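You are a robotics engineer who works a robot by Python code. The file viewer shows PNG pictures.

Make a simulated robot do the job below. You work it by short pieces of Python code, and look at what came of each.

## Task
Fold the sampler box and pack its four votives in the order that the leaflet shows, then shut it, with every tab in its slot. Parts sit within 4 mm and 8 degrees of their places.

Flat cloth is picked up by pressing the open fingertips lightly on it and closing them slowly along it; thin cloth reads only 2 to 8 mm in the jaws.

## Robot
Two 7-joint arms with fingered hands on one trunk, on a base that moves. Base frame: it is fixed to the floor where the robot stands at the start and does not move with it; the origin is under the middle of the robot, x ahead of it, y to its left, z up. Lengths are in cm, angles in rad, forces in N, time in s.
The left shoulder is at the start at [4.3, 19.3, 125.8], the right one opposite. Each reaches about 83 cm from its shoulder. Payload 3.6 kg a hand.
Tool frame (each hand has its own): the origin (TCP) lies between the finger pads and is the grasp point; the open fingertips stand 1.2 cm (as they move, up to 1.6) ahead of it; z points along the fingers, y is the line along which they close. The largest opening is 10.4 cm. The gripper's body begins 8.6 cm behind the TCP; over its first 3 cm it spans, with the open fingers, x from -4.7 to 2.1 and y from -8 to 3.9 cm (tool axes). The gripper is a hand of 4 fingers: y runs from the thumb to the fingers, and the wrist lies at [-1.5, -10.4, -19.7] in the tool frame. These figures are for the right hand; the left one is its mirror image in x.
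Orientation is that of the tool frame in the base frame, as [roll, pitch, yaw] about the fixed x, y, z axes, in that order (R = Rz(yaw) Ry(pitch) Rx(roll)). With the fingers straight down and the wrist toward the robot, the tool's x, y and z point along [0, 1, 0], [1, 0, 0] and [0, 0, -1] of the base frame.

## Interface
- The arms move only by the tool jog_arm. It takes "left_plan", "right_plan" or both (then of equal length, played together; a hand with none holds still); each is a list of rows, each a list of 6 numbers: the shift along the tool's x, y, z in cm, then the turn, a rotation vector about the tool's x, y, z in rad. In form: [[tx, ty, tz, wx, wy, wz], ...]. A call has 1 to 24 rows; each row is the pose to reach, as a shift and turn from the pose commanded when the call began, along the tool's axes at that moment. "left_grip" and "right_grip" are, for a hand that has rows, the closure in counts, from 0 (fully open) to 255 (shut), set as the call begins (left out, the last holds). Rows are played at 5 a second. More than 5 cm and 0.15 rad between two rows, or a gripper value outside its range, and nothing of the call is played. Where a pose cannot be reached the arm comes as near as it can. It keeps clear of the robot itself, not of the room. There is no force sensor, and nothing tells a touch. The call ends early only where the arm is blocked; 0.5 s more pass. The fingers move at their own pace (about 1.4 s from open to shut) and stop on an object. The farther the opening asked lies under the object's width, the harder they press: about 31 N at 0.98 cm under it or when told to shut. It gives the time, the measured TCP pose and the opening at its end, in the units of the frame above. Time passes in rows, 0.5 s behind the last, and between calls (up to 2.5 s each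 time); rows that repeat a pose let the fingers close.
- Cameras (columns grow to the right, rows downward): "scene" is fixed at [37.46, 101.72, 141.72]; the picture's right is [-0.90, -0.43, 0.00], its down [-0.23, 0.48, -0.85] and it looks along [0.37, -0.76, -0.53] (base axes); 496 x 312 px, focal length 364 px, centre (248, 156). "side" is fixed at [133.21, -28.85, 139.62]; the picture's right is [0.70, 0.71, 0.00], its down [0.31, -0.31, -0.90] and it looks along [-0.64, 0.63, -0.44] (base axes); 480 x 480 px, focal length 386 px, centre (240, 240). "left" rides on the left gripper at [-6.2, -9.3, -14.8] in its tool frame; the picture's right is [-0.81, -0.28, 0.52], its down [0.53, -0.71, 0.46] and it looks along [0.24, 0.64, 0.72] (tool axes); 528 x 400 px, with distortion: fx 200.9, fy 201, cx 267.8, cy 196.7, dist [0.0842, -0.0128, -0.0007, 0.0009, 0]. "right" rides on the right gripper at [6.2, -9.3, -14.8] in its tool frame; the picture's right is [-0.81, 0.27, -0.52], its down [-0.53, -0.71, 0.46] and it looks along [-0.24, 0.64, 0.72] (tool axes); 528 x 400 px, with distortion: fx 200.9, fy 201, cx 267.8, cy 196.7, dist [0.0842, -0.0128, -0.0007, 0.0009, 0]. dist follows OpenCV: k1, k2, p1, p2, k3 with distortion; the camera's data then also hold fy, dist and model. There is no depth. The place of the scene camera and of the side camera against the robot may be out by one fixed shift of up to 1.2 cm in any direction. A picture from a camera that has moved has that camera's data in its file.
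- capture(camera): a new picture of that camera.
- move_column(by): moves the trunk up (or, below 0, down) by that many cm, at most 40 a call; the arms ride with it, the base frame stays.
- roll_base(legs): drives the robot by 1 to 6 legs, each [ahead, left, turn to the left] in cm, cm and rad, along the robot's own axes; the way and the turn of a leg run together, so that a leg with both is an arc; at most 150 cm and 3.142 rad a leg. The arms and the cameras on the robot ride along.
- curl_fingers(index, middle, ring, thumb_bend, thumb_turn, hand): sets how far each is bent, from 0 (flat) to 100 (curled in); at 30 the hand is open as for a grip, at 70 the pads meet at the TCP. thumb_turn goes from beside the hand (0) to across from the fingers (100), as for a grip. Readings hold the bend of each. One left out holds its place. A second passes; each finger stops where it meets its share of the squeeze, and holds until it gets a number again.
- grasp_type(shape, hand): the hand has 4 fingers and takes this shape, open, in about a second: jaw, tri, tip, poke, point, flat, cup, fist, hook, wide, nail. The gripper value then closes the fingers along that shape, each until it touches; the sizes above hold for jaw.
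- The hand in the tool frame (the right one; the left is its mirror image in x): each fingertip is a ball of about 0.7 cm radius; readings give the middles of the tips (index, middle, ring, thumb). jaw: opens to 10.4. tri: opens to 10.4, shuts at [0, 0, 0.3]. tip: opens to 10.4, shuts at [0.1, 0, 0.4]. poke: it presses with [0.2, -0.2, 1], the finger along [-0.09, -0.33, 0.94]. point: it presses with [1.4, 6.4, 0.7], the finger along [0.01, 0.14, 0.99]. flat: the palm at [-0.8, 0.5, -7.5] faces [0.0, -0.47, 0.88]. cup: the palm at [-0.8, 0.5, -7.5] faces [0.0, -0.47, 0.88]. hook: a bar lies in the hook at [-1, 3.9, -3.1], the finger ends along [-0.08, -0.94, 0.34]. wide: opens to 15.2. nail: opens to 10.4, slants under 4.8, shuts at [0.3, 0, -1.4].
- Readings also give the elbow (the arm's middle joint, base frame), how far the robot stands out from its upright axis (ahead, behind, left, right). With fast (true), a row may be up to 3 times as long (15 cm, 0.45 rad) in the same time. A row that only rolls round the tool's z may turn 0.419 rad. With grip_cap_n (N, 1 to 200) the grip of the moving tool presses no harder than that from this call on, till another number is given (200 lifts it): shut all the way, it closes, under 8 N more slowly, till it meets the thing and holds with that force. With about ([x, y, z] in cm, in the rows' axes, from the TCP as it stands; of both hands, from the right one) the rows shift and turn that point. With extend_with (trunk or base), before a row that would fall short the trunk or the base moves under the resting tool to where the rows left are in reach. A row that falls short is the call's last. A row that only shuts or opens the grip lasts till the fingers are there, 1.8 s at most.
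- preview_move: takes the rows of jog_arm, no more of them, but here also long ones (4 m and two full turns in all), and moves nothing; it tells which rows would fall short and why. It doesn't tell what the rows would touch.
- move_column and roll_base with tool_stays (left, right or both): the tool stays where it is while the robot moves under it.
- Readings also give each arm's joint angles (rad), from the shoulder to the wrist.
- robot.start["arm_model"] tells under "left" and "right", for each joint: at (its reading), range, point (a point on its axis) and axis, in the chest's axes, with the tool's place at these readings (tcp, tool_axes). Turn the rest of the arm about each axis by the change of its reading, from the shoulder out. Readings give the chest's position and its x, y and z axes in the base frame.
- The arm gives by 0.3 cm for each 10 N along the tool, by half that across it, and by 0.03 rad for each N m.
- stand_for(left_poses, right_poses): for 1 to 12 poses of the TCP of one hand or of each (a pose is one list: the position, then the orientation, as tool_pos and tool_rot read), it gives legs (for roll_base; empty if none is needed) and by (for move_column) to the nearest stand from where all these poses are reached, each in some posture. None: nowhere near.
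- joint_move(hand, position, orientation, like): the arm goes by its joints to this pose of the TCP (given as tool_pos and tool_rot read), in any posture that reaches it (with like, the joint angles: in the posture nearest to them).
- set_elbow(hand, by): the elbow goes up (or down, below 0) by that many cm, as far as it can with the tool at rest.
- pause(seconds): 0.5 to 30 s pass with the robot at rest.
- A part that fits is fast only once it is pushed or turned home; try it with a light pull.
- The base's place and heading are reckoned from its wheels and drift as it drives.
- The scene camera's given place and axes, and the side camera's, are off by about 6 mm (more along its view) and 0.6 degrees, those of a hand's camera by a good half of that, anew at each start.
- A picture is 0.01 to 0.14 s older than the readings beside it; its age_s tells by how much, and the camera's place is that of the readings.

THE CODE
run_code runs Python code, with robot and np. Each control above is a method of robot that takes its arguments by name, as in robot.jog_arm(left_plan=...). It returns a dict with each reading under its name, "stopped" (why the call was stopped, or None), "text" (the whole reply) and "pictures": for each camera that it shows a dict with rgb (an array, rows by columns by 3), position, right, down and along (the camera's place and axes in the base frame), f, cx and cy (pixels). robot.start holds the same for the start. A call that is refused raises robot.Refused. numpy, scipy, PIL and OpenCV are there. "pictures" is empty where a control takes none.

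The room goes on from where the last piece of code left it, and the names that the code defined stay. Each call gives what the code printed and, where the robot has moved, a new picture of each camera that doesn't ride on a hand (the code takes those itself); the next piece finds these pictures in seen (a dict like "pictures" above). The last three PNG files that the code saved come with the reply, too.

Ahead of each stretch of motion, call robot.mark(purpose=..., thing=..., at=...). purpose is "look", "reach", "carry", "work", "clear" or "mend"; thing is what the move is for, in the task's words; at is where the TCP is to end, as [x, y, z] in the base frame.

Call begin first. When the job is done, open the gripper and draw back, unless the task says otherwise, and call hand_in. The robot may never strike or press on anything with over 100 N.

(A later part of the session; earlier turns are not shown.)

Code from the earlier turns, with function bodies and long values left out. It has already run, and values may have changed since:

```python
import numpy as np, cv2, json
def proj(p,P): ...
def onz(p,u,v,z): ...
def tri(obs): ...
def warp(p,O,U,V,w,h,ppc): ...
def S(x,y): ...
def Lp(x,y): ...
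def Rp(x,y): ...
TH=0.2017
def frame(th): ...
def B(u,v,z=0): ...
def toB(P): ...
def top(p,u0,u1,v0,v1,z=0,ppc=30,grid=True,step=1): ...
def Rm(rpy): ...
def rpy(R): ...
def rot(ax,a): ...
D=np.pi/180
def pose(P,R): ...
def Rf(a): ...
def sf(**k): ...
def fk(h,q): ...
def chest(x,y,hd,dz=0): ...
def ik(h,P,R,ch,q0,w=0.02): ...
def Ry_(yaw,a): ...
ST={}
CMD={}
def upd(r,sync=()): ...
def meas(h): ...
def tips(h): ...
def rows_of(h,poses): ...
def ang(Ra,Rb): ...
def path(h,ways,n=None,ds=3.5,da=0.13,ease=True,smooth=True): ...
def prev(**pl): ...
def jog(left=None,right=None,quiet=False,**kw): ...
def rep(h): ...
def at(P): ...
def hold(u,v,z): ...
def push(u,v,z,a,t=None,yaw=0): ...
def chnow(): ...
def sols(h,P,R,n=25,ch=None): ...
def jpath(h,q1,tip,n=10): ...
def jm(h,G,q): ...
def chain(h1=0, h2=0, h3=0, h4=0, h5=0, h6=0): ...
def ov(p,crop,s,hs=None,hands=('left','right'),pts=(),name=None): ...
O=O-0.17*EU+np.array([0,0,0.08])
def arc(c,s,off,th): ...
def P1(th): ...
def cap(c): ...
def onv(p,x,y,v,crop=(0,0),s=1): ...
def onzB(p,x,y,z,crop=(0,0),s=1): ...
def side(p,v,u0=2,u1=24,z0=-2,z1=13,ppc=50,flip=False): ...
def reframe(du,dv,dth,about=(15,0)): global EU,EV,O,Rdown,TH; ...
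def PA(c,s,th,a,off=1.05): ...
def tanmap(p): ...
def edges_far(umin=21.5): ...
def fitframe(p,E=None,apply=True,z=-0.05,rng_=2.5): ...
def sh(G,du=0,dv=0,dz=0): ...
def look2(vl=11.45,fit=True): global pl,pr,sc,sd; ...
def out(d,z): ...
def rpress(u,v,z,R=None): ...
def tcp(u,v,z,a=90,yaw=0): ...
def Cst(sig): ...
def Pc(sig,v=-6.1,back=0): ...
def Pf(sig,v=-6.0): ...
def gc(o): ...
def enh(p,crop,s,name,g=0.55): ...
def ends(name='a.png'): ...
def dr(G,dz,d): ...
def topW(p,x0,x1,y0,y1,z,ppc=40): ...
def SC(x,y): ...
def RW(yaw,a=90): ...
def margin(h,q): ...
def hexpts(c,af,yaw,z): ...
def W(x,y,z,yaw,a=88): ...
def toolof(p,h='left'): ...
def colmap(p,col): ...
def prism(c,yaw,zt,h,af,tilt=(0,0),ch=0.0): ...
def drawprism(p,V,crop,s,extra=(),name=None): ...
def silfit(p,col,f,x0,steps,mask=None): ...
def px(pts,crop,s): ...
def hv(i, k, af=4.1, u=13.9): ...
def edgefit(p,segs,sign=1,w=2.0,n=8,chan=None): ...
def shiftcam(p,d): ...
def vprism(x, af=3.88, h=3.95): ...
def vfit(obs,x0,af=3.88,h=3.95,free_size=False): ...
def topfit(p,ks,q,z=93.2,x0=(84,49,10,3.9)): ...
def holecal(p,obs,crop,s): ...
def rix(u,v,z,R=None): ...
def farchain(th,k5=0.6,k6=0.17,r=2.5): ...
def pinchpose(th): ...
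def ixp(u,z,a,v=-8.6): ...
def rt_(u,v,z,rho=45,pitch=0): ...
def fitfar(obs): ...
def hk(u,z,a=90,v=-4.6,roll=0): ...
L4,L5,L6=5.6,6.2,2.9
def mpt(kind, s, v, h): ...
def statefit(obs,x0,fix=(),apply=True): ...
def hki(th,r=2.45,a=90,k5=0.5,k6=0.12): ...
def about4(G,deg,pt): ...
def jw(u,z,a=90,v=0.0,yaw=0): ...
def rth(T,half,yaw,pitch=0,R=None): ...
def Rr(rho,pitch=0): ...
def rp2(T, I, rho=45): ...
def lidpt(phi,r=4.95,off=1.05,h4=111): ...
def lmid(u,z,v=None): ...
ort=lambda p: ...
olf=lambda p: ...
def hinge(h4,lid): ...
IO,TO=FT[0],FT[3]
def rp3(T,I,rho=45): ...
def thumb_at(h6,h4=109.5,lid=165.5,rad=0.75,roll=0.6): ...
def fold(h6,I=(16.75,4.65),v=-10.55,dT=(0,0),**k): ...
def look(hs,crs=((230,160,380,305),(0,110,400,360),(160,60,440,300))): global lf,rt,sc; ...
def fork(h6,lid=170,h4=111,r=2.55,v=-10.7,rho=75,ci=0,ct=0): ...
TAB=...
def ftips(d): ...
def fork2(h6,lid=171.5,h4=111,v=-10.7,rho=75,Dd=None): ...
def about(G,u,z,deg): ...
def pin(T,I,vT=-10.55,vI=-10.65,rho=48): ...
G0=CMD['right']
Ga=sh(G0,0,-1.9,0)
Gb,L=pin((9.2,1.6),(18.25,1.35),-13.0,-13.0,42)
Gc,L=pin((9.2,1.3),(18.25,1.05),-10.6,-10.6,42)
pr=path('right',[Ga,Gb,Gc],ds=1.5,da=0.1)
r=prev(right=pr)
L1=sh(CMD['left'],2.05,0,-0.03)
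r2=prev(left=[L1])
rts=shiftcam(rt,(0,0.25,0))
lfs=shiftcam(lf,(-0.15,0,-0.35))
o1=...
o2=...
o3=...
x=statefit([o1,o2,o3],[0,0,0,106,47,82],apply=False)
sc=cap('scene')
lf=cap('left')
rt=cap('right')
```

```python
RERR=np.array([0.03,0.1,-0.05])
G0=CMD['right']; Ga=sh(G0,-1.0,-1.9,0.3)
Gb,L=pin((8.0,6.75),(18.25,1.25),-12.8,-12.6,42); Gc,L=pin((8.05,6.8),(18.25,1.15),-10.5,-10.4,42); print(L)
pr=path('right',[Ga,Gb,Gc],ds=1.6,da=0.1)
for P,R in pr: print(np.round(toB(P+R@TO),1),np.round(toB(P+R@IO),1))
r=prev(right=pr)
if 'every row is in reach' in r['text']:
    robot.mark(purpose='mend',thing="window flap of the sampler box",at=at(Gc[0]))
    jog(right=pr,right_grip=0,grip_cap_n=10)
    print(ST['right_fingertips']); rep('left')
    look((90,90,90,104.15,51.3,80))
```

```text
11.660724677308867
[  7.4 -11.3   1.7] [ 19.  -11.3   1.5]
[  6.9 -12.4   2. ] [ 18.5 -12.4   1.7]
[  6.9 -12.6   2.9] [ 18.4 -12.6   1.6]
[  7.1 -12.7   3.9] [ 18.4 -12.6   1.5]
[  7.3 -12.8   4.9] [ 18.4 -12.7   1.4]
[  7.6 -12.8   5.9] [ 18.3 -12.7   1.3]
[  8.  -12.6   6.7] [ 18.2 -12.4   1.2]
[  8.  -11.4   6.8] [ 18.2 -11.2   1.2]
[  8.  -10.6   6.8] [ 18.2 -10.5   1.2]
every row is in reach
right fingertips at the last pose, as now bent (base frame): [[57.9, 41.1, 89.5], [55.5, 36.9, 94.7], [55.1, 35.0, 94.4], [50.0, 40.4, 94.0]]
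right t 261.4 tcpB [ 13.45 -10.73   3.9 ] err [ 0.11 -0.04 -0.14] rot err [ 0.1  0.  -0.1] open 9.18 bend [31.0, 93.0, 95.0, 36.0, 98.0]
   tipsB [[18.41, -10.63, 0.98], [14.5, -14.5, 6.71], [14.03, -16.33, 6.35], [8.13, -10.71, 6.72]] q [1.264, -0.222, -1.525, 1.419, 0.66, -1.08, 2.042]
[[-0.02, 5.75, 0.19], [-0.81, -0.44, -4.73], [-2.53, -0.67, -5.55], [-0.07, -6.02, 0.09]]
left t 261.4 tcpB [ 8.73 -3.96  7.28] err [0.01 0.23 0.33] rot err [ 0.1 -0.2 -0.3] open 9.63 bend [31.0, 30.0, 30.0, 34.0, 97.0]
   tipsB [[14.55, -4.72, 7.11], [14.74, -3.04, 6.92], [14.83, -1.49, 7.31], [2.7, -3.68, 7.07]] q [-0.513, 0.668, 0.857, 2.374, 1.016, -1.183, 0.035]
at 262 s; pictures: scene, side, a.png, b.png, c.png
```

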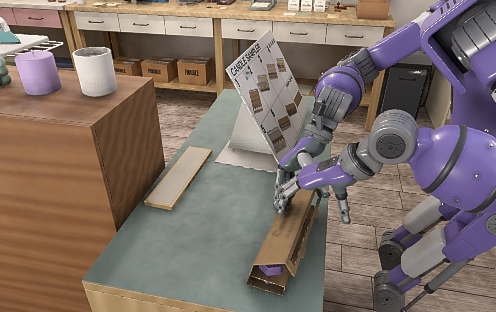

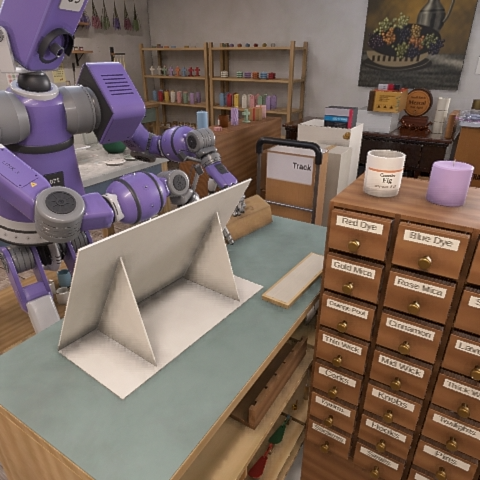

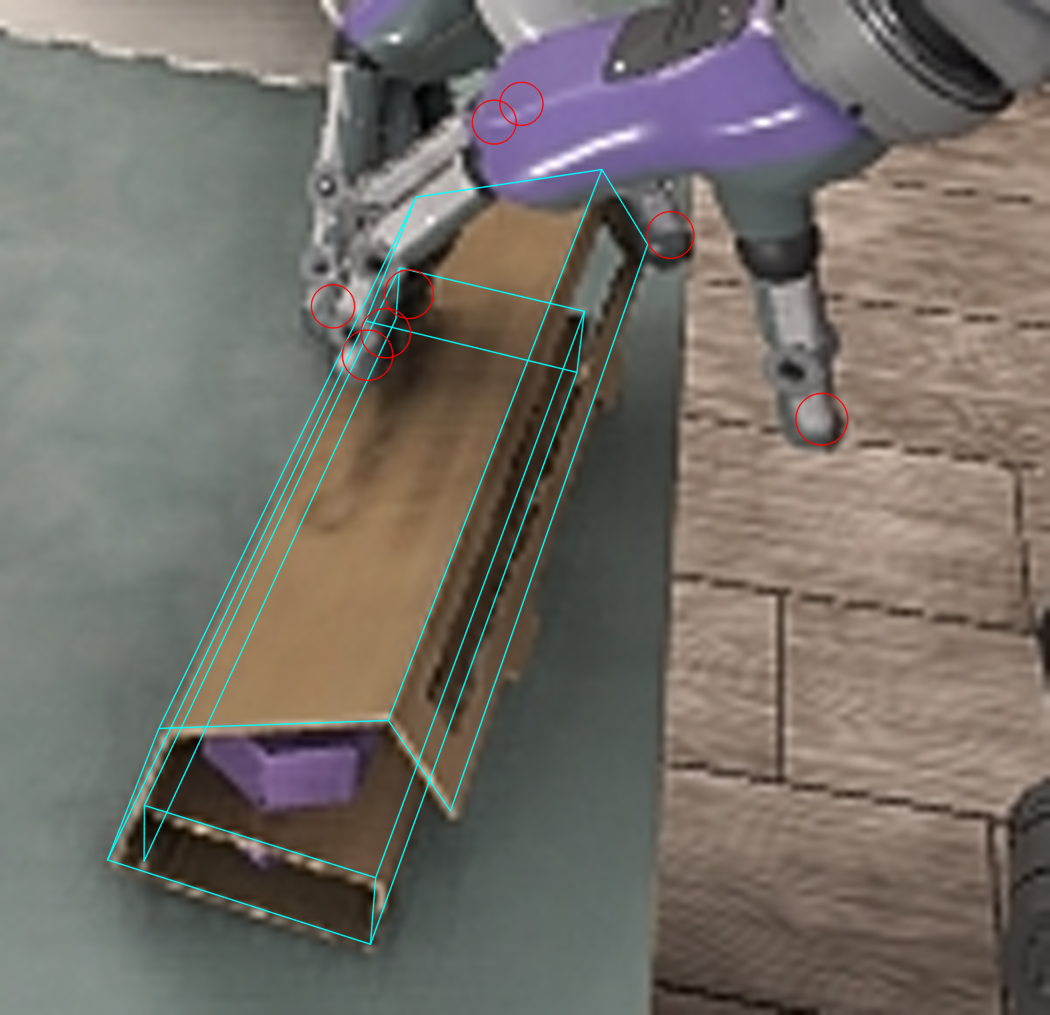

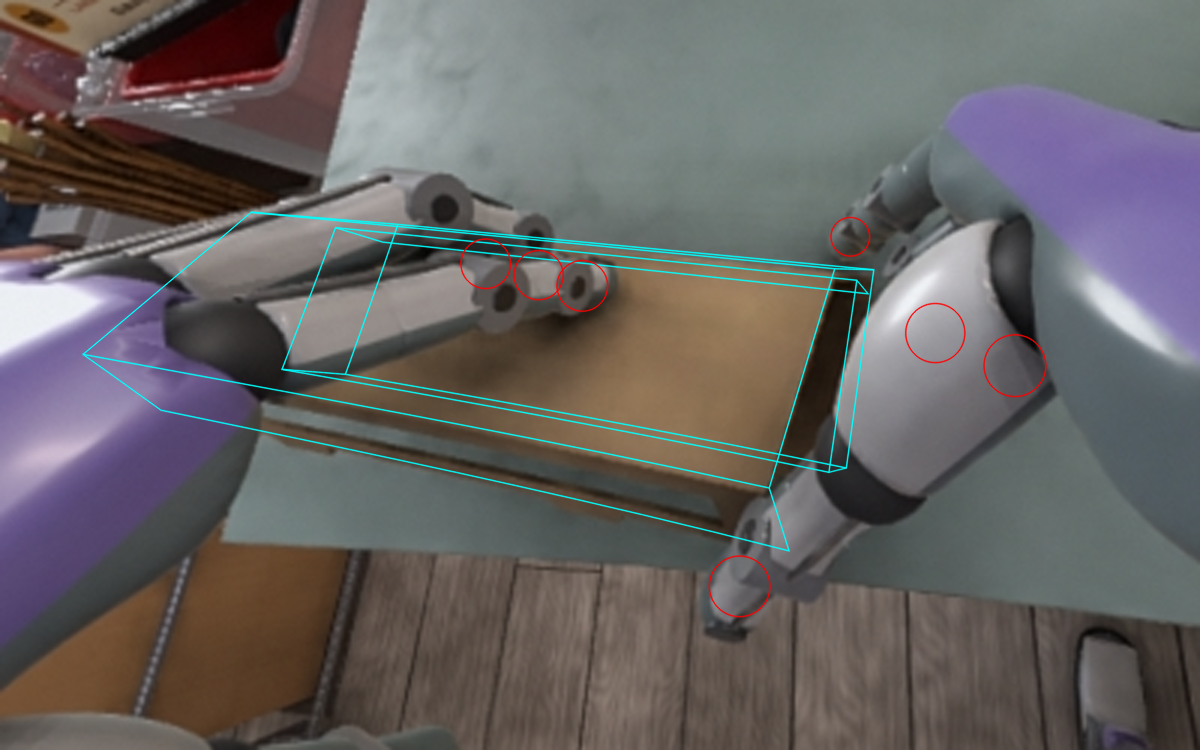

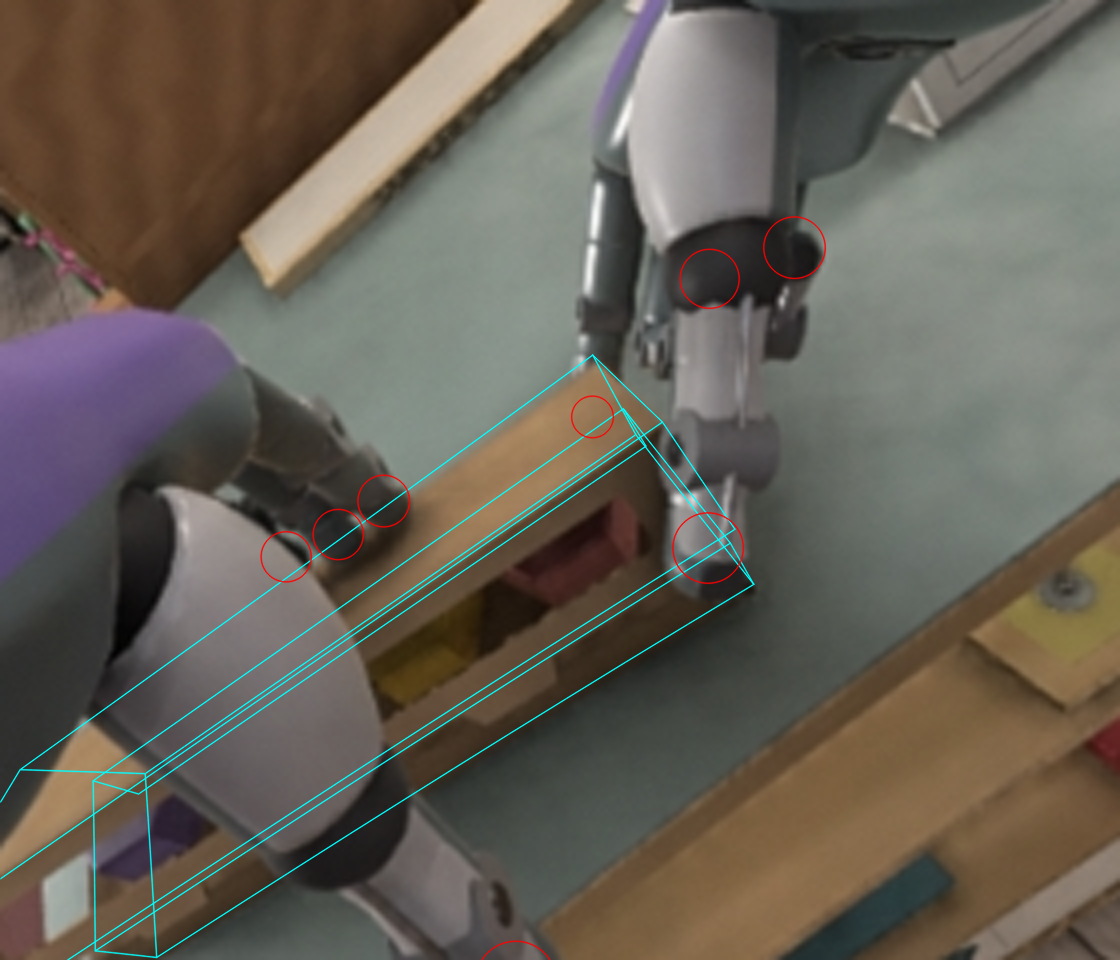

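```python
from scipy.optimize import minimize
def fk(h):
    a=np.cumsum(np.array(h))*D; H5=np.array([17.5+L4*np.cos(a[0]),L4*np.sin(a[0])]); H6=H5+L5*np.array([np.cos(a[1]),np.sin(a[1])])
    d=np.array([np.cos(a[2]),np.sin(a[2])]); return H5,H6,d,np.array([d[1],-d[0]])
def equil(T,k=(1,1,1),rest=(55.7,35,80),r=2.3,n0=0.75):
    c=lambda h:(lambda H5,H6,d,n:H6+r*d+n0*n-np.array(T))(*fk(h))
    def E(h):
        e5=(h[1]-rest[1])**2 if h[1]<70 else 35**2+(h[1]**2-70**2)/2
        return (k[0]*(h[0]-rest[0])**2+k[1]*e5+k[2]*(h[2]-rest[2])**2)/1000
    h=minimize(E,[100,60,90],constraints={'type':'eq','fun':c},method='SLSQP').x
    H5,H6,d,n=fk(h); P=H6+r*d; M5=k[1]*min(h[1]-rest[1],h[1]/2) if h[1]>70 else k[1]*(h[1]-rest[1]); M6=k[2]*(h[2]-rest[2])
    A=np.array([[-(P-H)[1],(P-H)[0]] for H in (H5,H6)]); F=np.linalg.solve(A,[M5,M6])
    return np.round(h,1),np.round(H6,2),np.round(H6+3.5*d,2),np.round(F,1),round(np.arctan2(-F@d*-1,-F@n)/D)
for T in [(8.6,6.4),(9.05,6.1),(9.4,5.6),(9.8,5.0),(10.2,4.4),(10.4,4.0)]:
    print(T)
    for k in [(1,1,1),(0.5,1,1),(1,1,2)]: print('   ',k,*equil(T,k))
```

```text
(8.6, 6.4)
    (1, 1, 1) [102.7  54.7  77.3] [10.54  7.84] [8.52 4.99] [-3.2 -2.6] 106
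    (0.5, 1, 1) [104.4  51.4  82.4] [10.45  7.96] [8.61 4.98] [-0.3 -2.4] 64
    (1, 1, 2) [103.1  54.   78.3] [10.52  7.87] [8.54 4.99] [-3.4 -2.5] 110
(9.05, 6.1)
    (1, 1, 1) [98.9 60.4 81.2] [10.84  7.73] [9.11 4.69] [-1.5 -3.6] 83
    (0.5, 1, 1) [100.5  57.4  86.1] [10.73  7.84] [9.2  4.69] [ 1.3 -3.4] 43
    (1, 1, 2) [98.7 60.6 80.7] [10.85  7.72] [9.1  4.69] [-1.4 -3.7] 81
(9.4, 5.6)
    (1, 1, 1) [96.1 66.4 84.5] [10.99  7.43] [9.62 4.2 ] [ 0.2 -4.6] 65
    (0.5, 1, 1) [97.8 63.6 89.4] [10.86  7.53] [9.71 4.22] [ 2.8 -4.2] 37
    (1, 1, 2) [95.5 67.5 82.7] [11.03  7.39] [9.59 4.2 ] [ 0.4 -4.7] 60
(9.8, 5.0)
    (1, 1, 1) [93.1 73.7 87.1] [11.16  7.  ] [10.19  3.64] [ 1.7 -5.3] 56
    (0.5, 1, 1) [95.  70.9 92.4] [11.   7.1] [10.29  3.67] [ 4.5 -5. ] 36
    (1, 1, 2) [92.1 75.4 84. ] [11.24  6.94] [10.13  3.62] [ 1.9 -5.3] 52
(10.2, 4.4)
    (1, 1, 1) [90.3 81.1 88.5] [11.34  6.53] [10.73  3.09] [ 2.7 -5.6] 54
    (0.5, 1, 1) [92.1 78.5 93.5] [11.18  6.61] [10.82  3.13] [ 5.4 -5.1] 38
    (1, 1, 2) [89.  82.9 84.8] [11.46  6.47] [10.65  3.06] [ 3.  -5.6] 49
(10.4, 4.0)
    (1, 1, 1) [89.2 85.2 89. ] [11.41  6.2 ] [11.01  2.72] [ 3.3 -5.8] 54
    (0.5, 1, 1) [91.  82.8 94. ] [11.24  6.27] [11.1   2.77] [ 5.9 -5.1] 39
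    (1, 1, 2) [87.8 87.1 85.1] [11.53  6.14] [10.93  2.69] [ 3.5 -5.7] 48
at 262 s; pictures: none, as the robot has not moved
```

```python
RERR=np.array([0.1,0.0,-0.1])
G,L=pin((8.9,6.15),(18.05,1.15),-10.4,-10.4,42); print(L,gc(L-1.45))
L0=CMD['left']; L1=sh(L0,-2.45,0.6,1.15)
robot.mark(purpose='mend',thing="lid of the sampler box",at=at(L1[0]))
pr=path('right',[G],n=4); pl=[L0,L0]+path('left',[L1],n=7)
jog(left=pl,right=pr,right_grip=gc(L-1.45),grip_cap_n=7)
print(ST['right_fingertips'])
look((90,90,90,103,55,86))
```

```text
10.42700819986251 35
left t 264.2 tcpB [ 6.39 -3.38  8.42] err [0.12 0.21 0.32] rot err [ 0.  -0.3 -0.3] open 9.6 bend [37.0, 30.0, 30.0, 34.0, 97.0]
   tipsB [[11.26, -4.12, 7.92], [12.4, -2.46, 8.07], [12.49, -0.92, 8.47], [0.48, -3.17, 8.17]] q [-0.583, 0.606, 0.967, 2.414, 1.096, -1.197, -0.03]
right t 264.2 tcpB [ 13.6  -10.62   3.82] err [ 0.02  0.   -0.11] rot err [0.1 0.2 0. ] open 9.26 bend [34.0, 93.0, 95.0, 35.0, 98.0]
   tipsB [[18.13, -10.34, 1.08], [14.64, -14.41, 6.56], [14.14, -16.21, 6.39], [8.68, -10.42, 5.96]] q [1.264, -0.23, -1.529, 1.412, 0.639, -1.086, 2.051]
[[0.05, 5.28, 0.44], [-0.87, -0.33, -4.7], [-2.46, -0.68, -5.62], [-0.17, -5.35, 0.41]]
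at 265 s; pictures: scene, side, a.png, b.png, c.png
```

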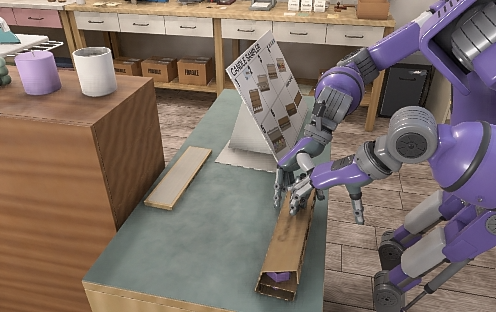

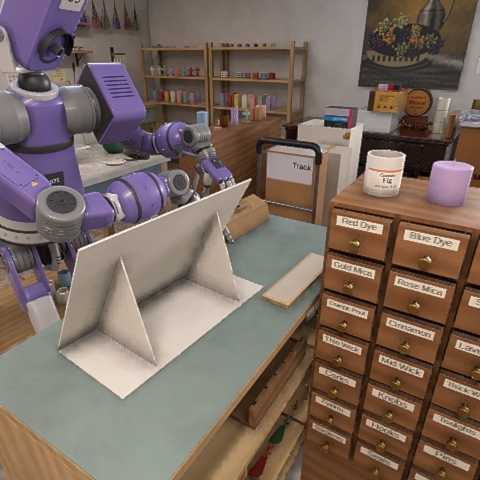

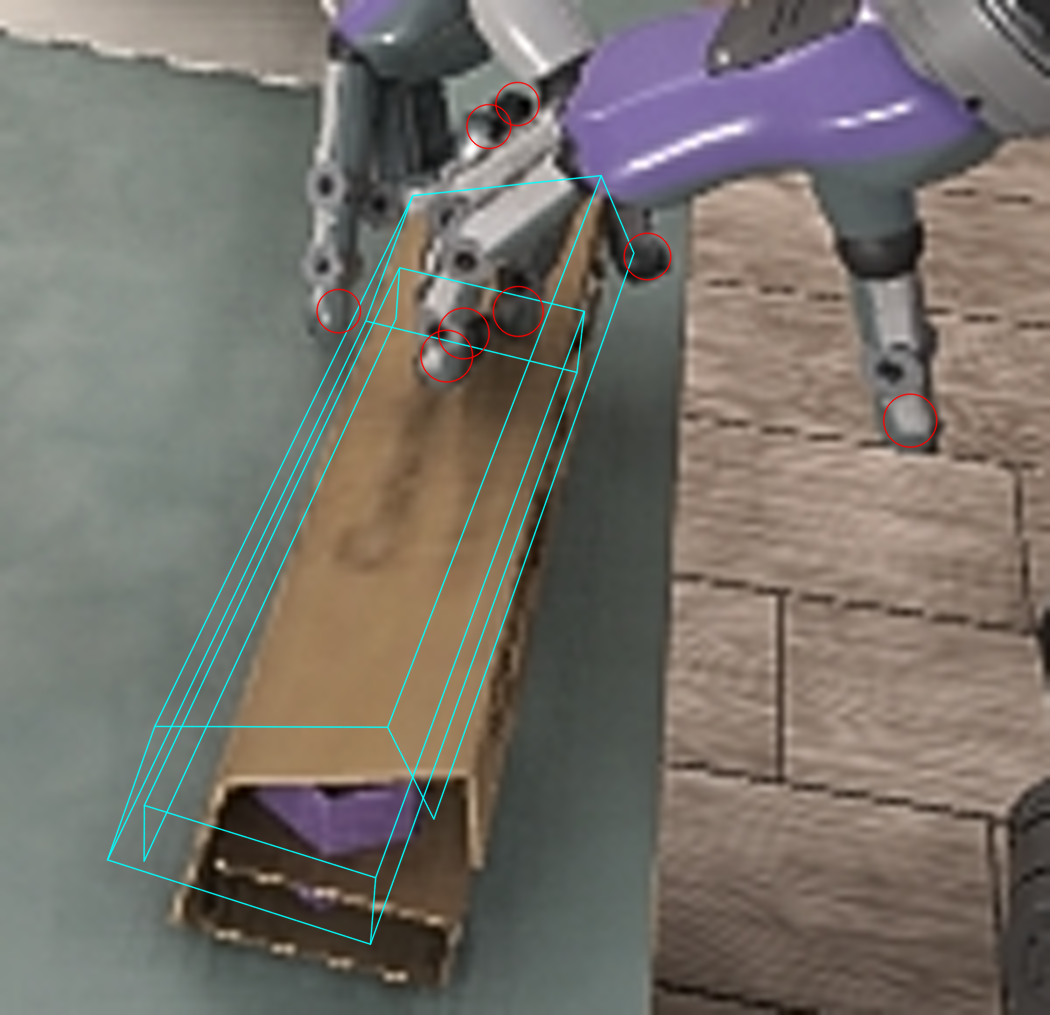

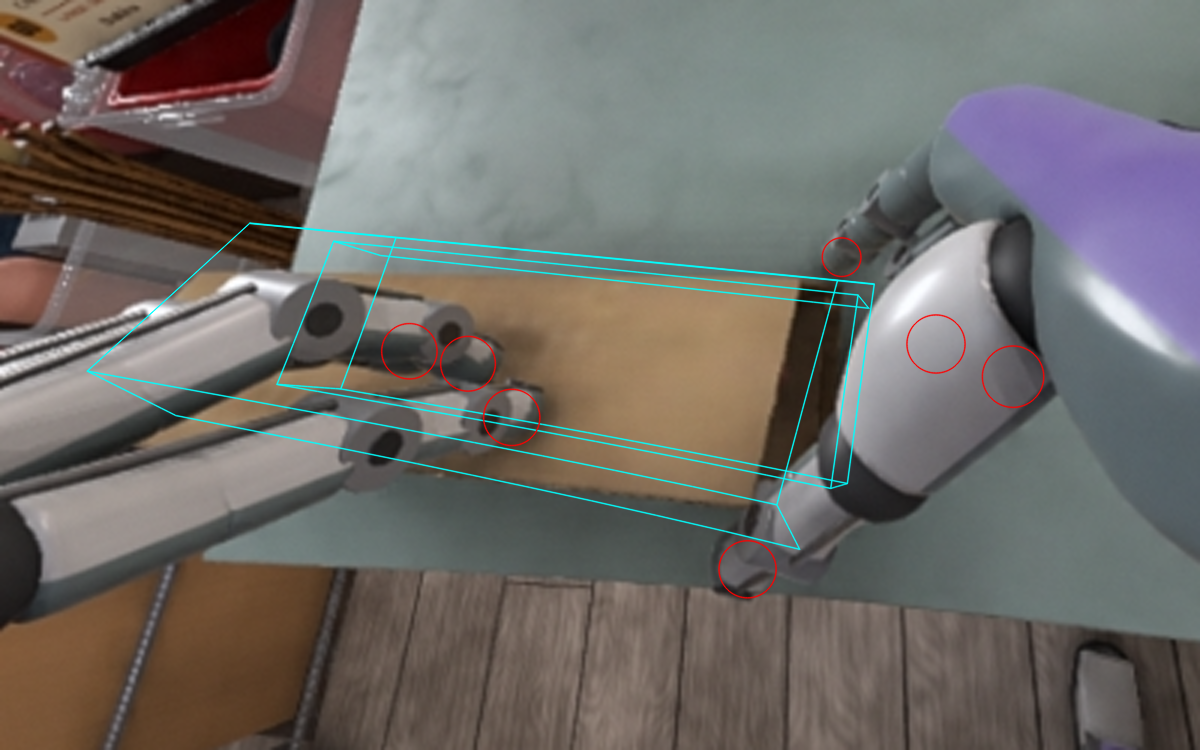

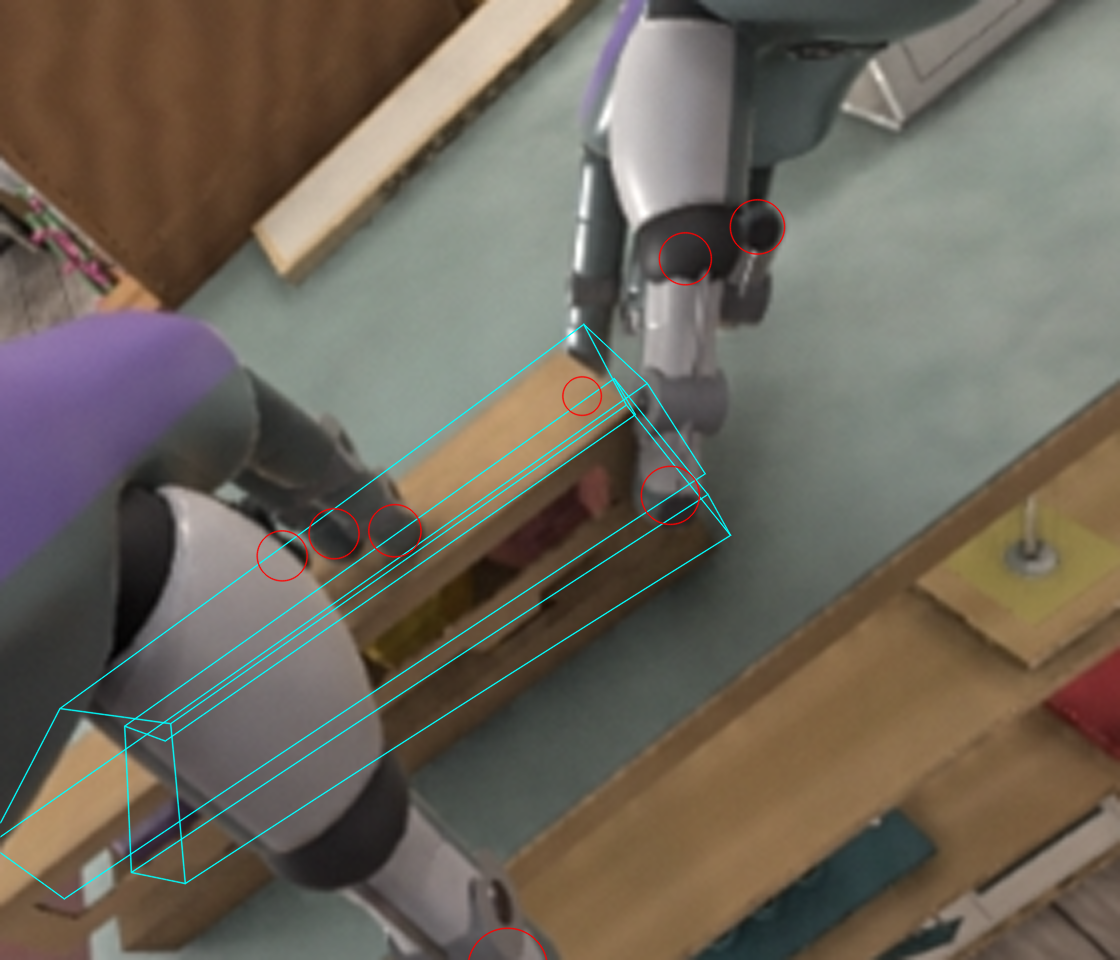

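```python
sc=cap('scene'); lf=cap('left'); rt=cap('right')
enh(sc,(245,255,325,310),12,'a.png',0.6)
enh(rt,(30,170,320,320),3.8,'b.png',0.5)
enh(lf,(160,120,380,310),5,'c.png',0.5)
```

```text
at 267 s; pictures: a.png, b.png, c.png
```

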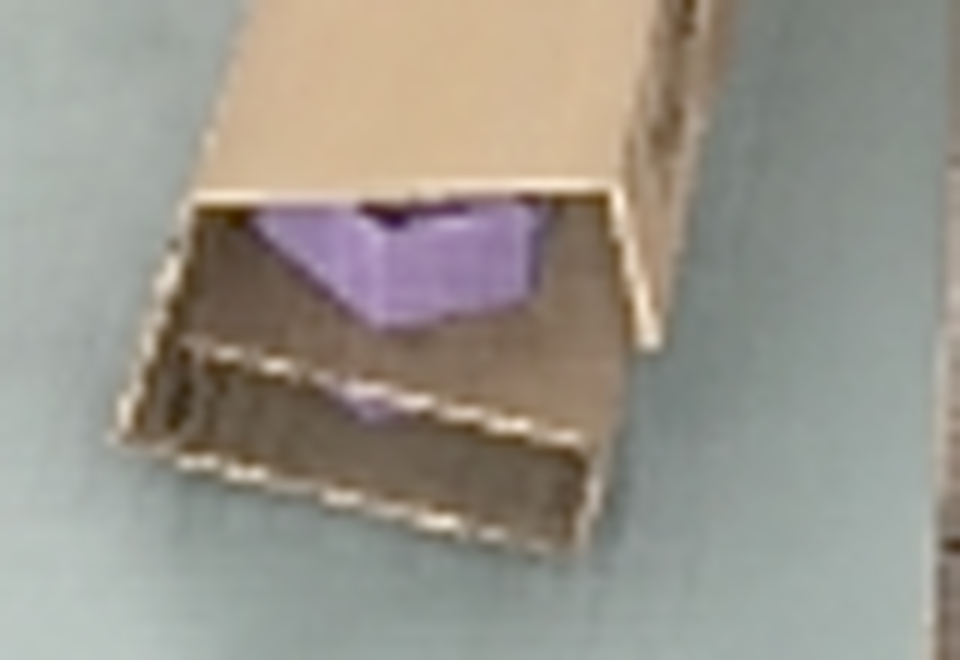

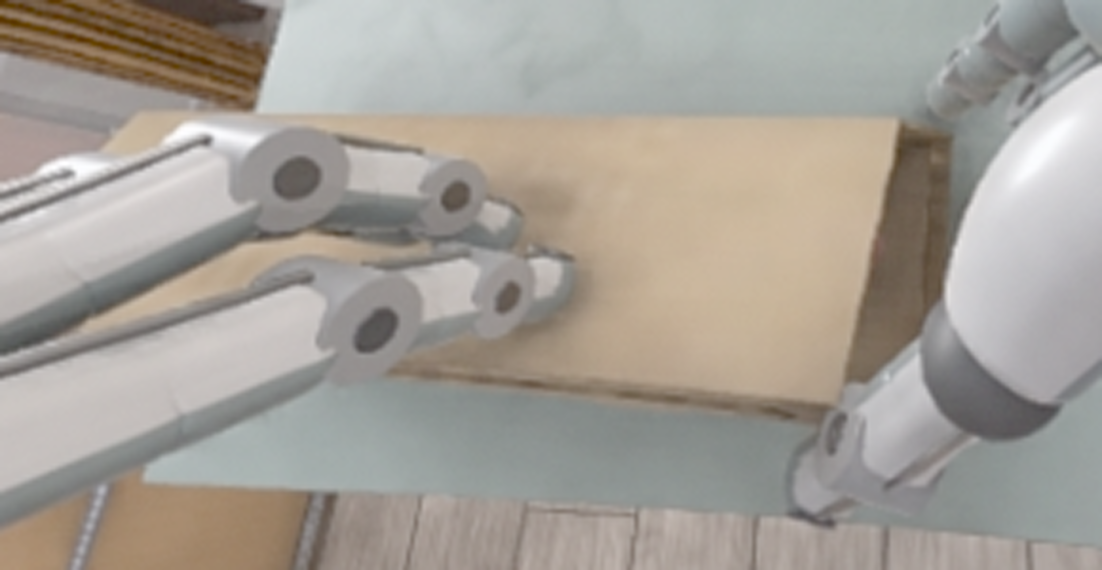

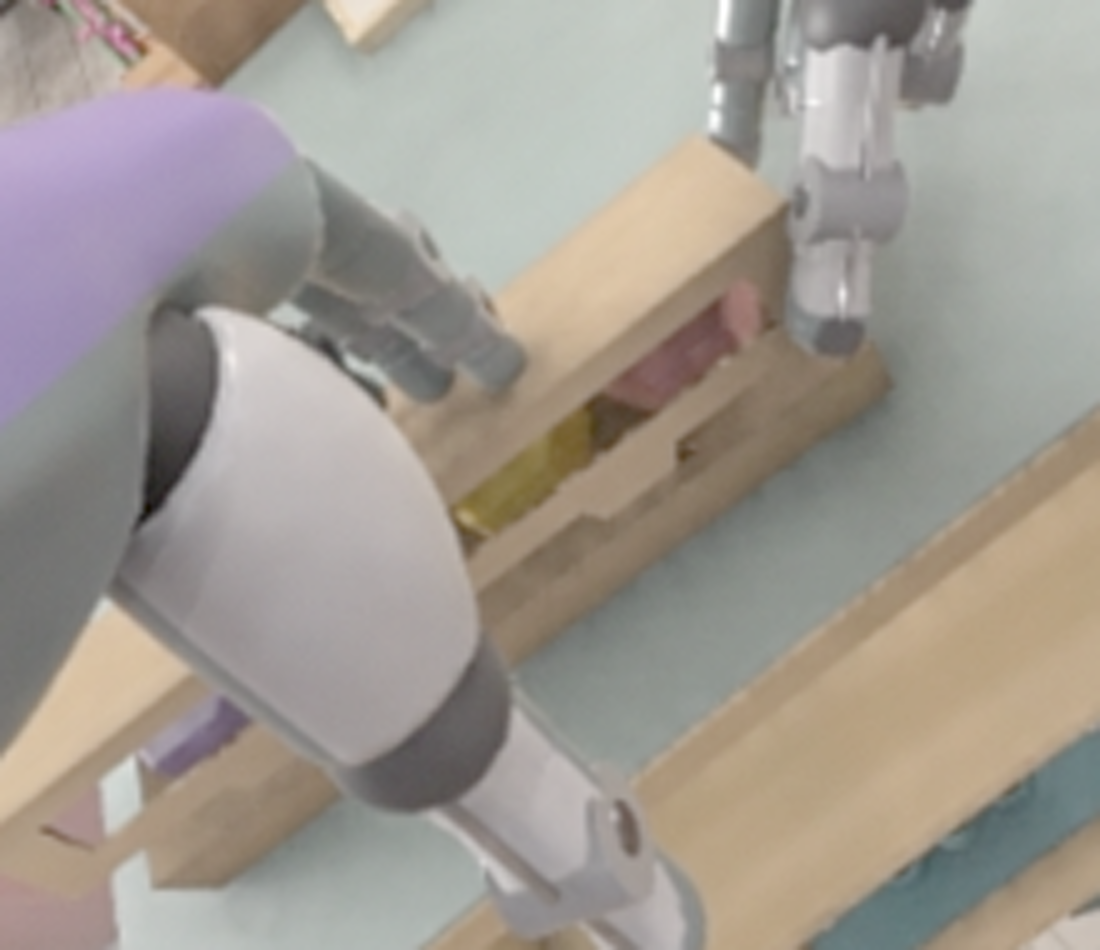

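```python
r=upd(robot.pause(seconds=0.5))
rts=shiftcam(rt,(0,0.25,0)); lfs=shiftcam(lf,(-0.15,0,-0.35))
o1=(rts,(30,170),3.8,[((4,5.7,11.45),(135,112)),((4,5.7,-11.45),(897,118)),((5,6.25,-11.45),(838,405)),(('t',(17.5,0),-11.45),(950,137))])
o2=(lfs,(160,120),5,[((4,5.7,-11.45),(697,135)),((5,6.25,-11.45),(788,205)),((6,0.4,-9.9),(748,275)),(('t',(10.3,-0.1),-11.45),(892,384)),(('t',(10.3,-0.1),11.45),(222,886)),(('t',(10.3,2.47),11.45),(156,888)),((6,0.4,9.9),(40,829)),((6,2.05,9.9),(96,850)),((6,2.9,11.45),(70,895))])
o3=(sc,(245,255),12,[(('t',(10.35,0),11.45),(578,553)),(('t',(10.35,2.47),11.45),(600,443)),(('t',(17.5,0),11.45),(118,440)),((4,5.6,11.45),(190,200)),((5,6.2,11.45),(612,185)),((6,2.9,11.45),(652,348))])
x=statefit([o1,o2,o3],[-1,0.7,5,104,52,92])
print(np.round(chain(90,90,90,*x[3:6]),2),TH,O)
rep('right'); print(ST['right_fingertips']); rep('left')
H5,H6,d,n=fk(x[3:6]); T=toB(tips('right')[3])[[0,2]]; print('thumb r,n',(T-H6)@d,(T-H6)@n)
dl=(H6-H5)/L5
for t in tips('left')[:3]:
    q=toB(t)[[0,2]]-H5; print('left r5,off',q@dl,q@np.array([dl[1],-dl[0]]))
look((90,90,90,*x[3:6]))
```

```text
[ -1.06   0.86   4.95 101.78  59.08  93.77] [ 1.7  0.7 -0.1  0.7  0.6  1.3  0.4 -1.7 -1.9 -1.  -0.3  0.8 -3.3 -0.5
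  0.9  1.5  0.7  1.1 -0.8 -1.  -0.7 -1.5  0.2 -0.4  1.9  0.6  1.2  0.3
  0.3  0.  -1.  -0.3 -0.1 -0.1  0.6  0.7  0.7 -0.1]
[[16.5   0.4 ]
 [16.5   2.5 ]
 [10.5   2.5 ]
 [10.5   0.  ]
 [17.5   0.  ]
 [16.36  5.48]
 [10.5   7.51]
 [ 9.73  4.72]] 0.16395905242537734 [38.98 49.77 87.98]
right t 269.3 tcpB [ 13.66 -11.55   3.84] err [ 0.02 -0.02 -0.09] rot err [0.1 0.2 0. ] open 9.28 bend [34.0, 93.0, 95.0, 34.0, 98.0]
   tipsB [[18.2, -11.67, 1.1], [14.37, -15.42, 6.58], [13.72, -17.16, 6.41], [8.92, -10.9, 6.1]] q [1.264, -0.229, -1.529, 1.412, 0.641, -1.086, 2.049]
[[0.05, 5.28, 0.44], [-0.87, -0.33, -4.7], [-2.46, -0.68, -5.62], [-0.02, -5.29, 0.31]]
left t 269.3 tcpB [ 7.11 -3.71  8.37] err [0.14 0.18 0.27] rot err [ 0.  -0.2 -0.3] open 9.59 bend [37.0, 30.0, 30.0, 33.0, 97.0]
   tipsB [[11.94, -4.9, 7.92], [13.17, -3.31, 8.01], [13.4, -1.78, 8.4], [1.24, -2.99, 8.13]] q [-0.583, 0.607, 0.965, 2.414, 1.094, -1.197, -0.028]
thumb r,n 1.7780575786384467 1.152180911157993
left r5,off 4.972797605183358 0.8524998900200298
left r5,off 3.8399745308283078 1.3464824696167554
left r5,off 3.7543373894068117 1.7907791679846194
at 270 s; pictures: scene, side, a.png, b.png, c.png
```

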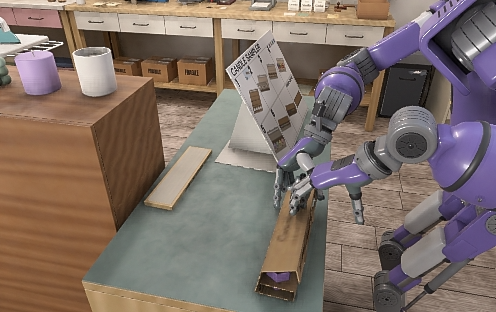

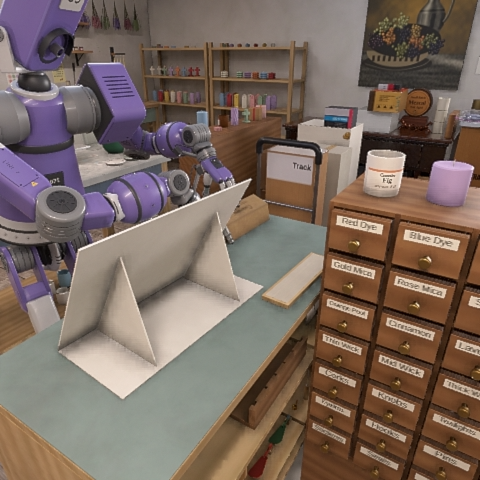

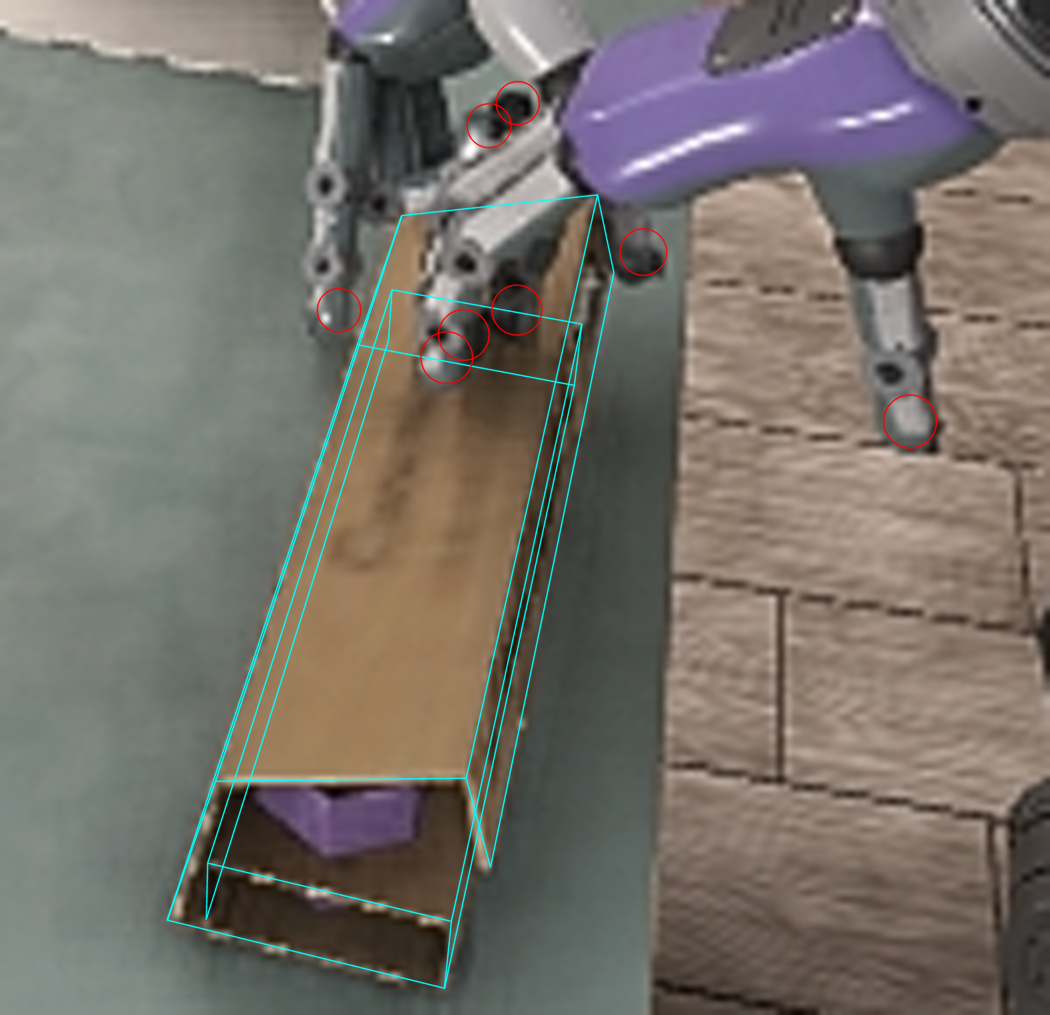

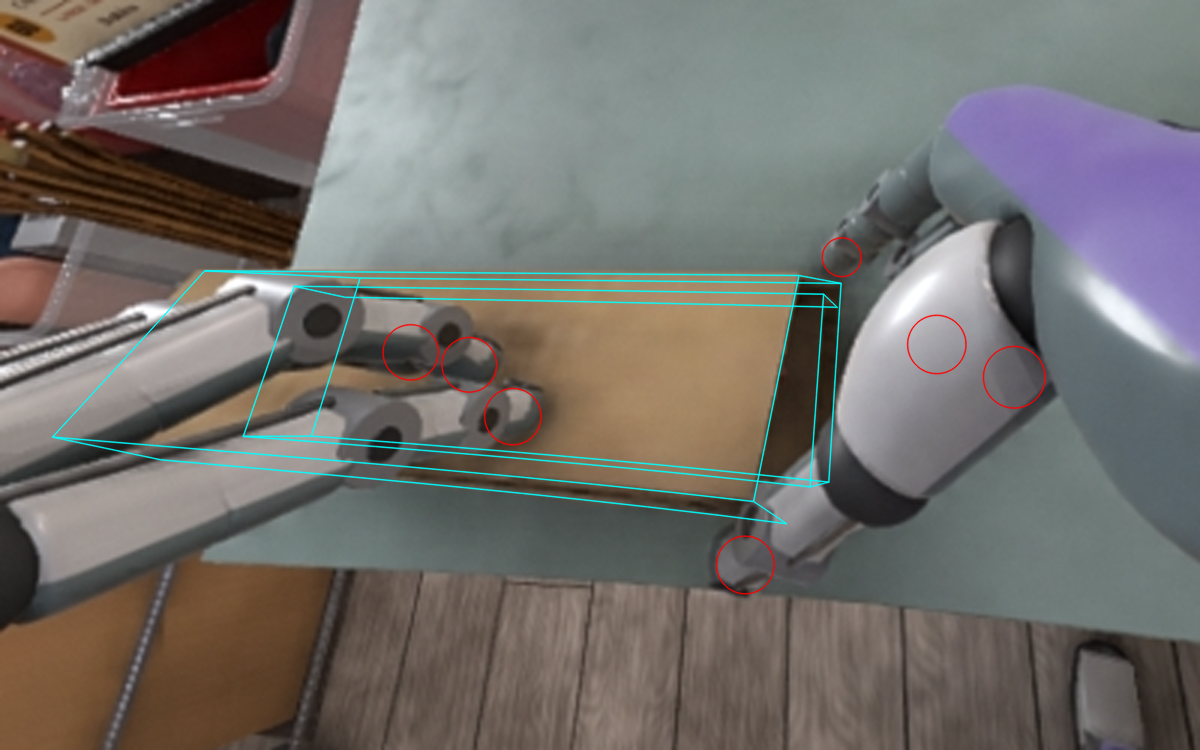

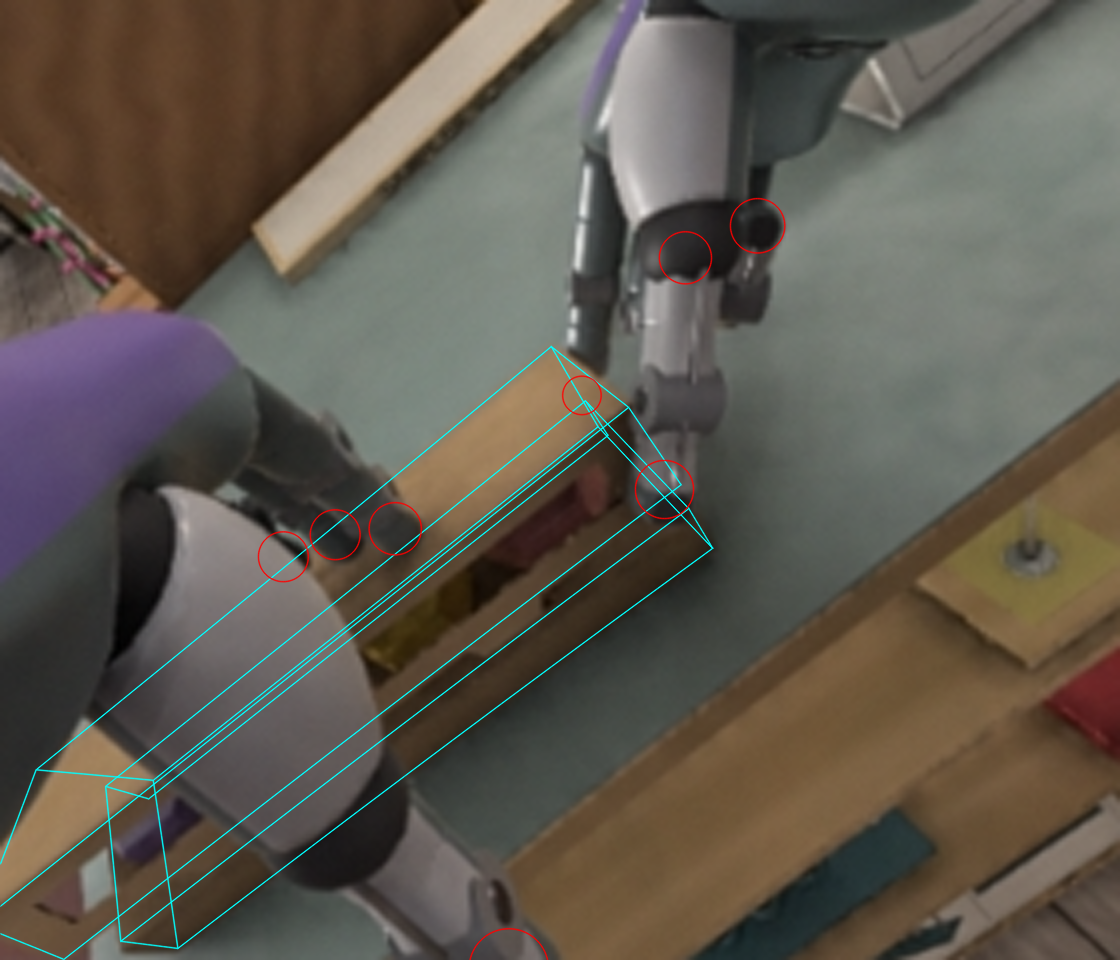

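```python
RERR=np.array([0.03,0.0,-0.1])
tb=[toB(t) for t in tips('right')]
# keep the measured finger geometry for the present opening
FT=np.array(ST['right_fingertips']); TAB=[TAB[0],TAB[1],(7.54,np.array([0,-3.77,0.31]),np.array([-0.05,3.77,0.44])),(9.17,np.array([0.06,-4.63,0.31]),np.array([0.04,4.54,0.42])),(10.57,FT[3],FT[0]),TAB[-1]]
G1,La=pin((9.5,5.35),(19.15,1.1),-10.85,-10.45,42); G2,Lb=pin((10.0,4.76),(18.22,1.1),-10.8,-10.45,42); print(La,Lb)
L0=CMD['left']; L1=sh(L0,0.32,0,-0.46); L2=sh(L0,0.6,0,-0.88)
robot.mark(purpose='work',thing="lid and window flap of the sampler box",at=at(G2[0]))
jog(left=path('left',[L1],n=4),right=path('right',[G1],n=4))
jog(left=path('left',[L2],n=4)+[L2],right=path('right',[G2],n=4)+[G2],right_grip=72)
print(ST['right_fingertips'])
look((90,90,90,91.5,81.2,94))
```

```text
10.55201402576778 9.004804273275461
left t 271.0 tcpB [ 7.26 -3.68  7.88] err [-0.03  0.21  0.24] rot err [ 0.  -0.2 -0.3] open 9.6 bend [37.0, 30.0, 30.0, 33.0, 97.0]
   tipsB [[12.01, -4.93, 7.4], [13.33, -3.29, 7.52], [13.55, -1.75, 7.91], [1.4, -2.97, 7.64]] q [-0.578, 0.609, 0.948, 2.402, 1.082, -1.187, -0.03]
right t 271.0 tcpB [ 14.59 -10.91   3.46] err [ 0.18  0.   -0.11] rot err [-0.4  0.1 -0.2] open 9.12 bend [34.0, 93.0, 95.0, 36.0, 98.0]
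   tipsB [[19.31, -10.47, 1.08], [15.53, -14.69, 6.24], [15.09, -16.5, 6.03], [9.64, -10.82, 5.35]] q [1.285, -0.237, -1.548, 1.354, 0.665, -0.986, 1.906]
left t 273.2 tcpB [ 7.48 -3.67  7.41] err [-0.09  0.22  0.19] rot err [-0.1 -0.2 -0.3] open 9.58 bend [35.0, 30.0, 30.0, 33.0, 97.0]
   tipsB [[12.49, -4.9, 6.95], [13.54, -3.27, 7.05], [13.77, -1.74, 7.44], [1.61, -2.95, 7.17]] q [-0.571, 0.613, 0.93, 2.388, 1.072, -1.178, -0.033]
right t 273.2 tcpB [ 14.22 -10.9    3.16] err [-0.    0.   -0.07] rot err [-0.   0.3 -0.2] open 7.03 bend [45.0, 99.0, 100.0, 41.0, 100.0]
   tipsB [[17.68, -10.57, 1.31], [15.51, -15.2, 6.54], [15.09, -17.02, 6.07], [10.06, -10.85, 4.72]] q [1.274, -0.236, -1.552, 1.351, 0.663, -0.97, 1.899]
[[-0.05, 3.92, 0.37], [-0.77, -0.3, -5.56], [-2.51, -0.54, -6.33], [-0.03, -4.43, 0.29]]
at 274 s; pictures: scene, side, a.png, b.png, c.png
```

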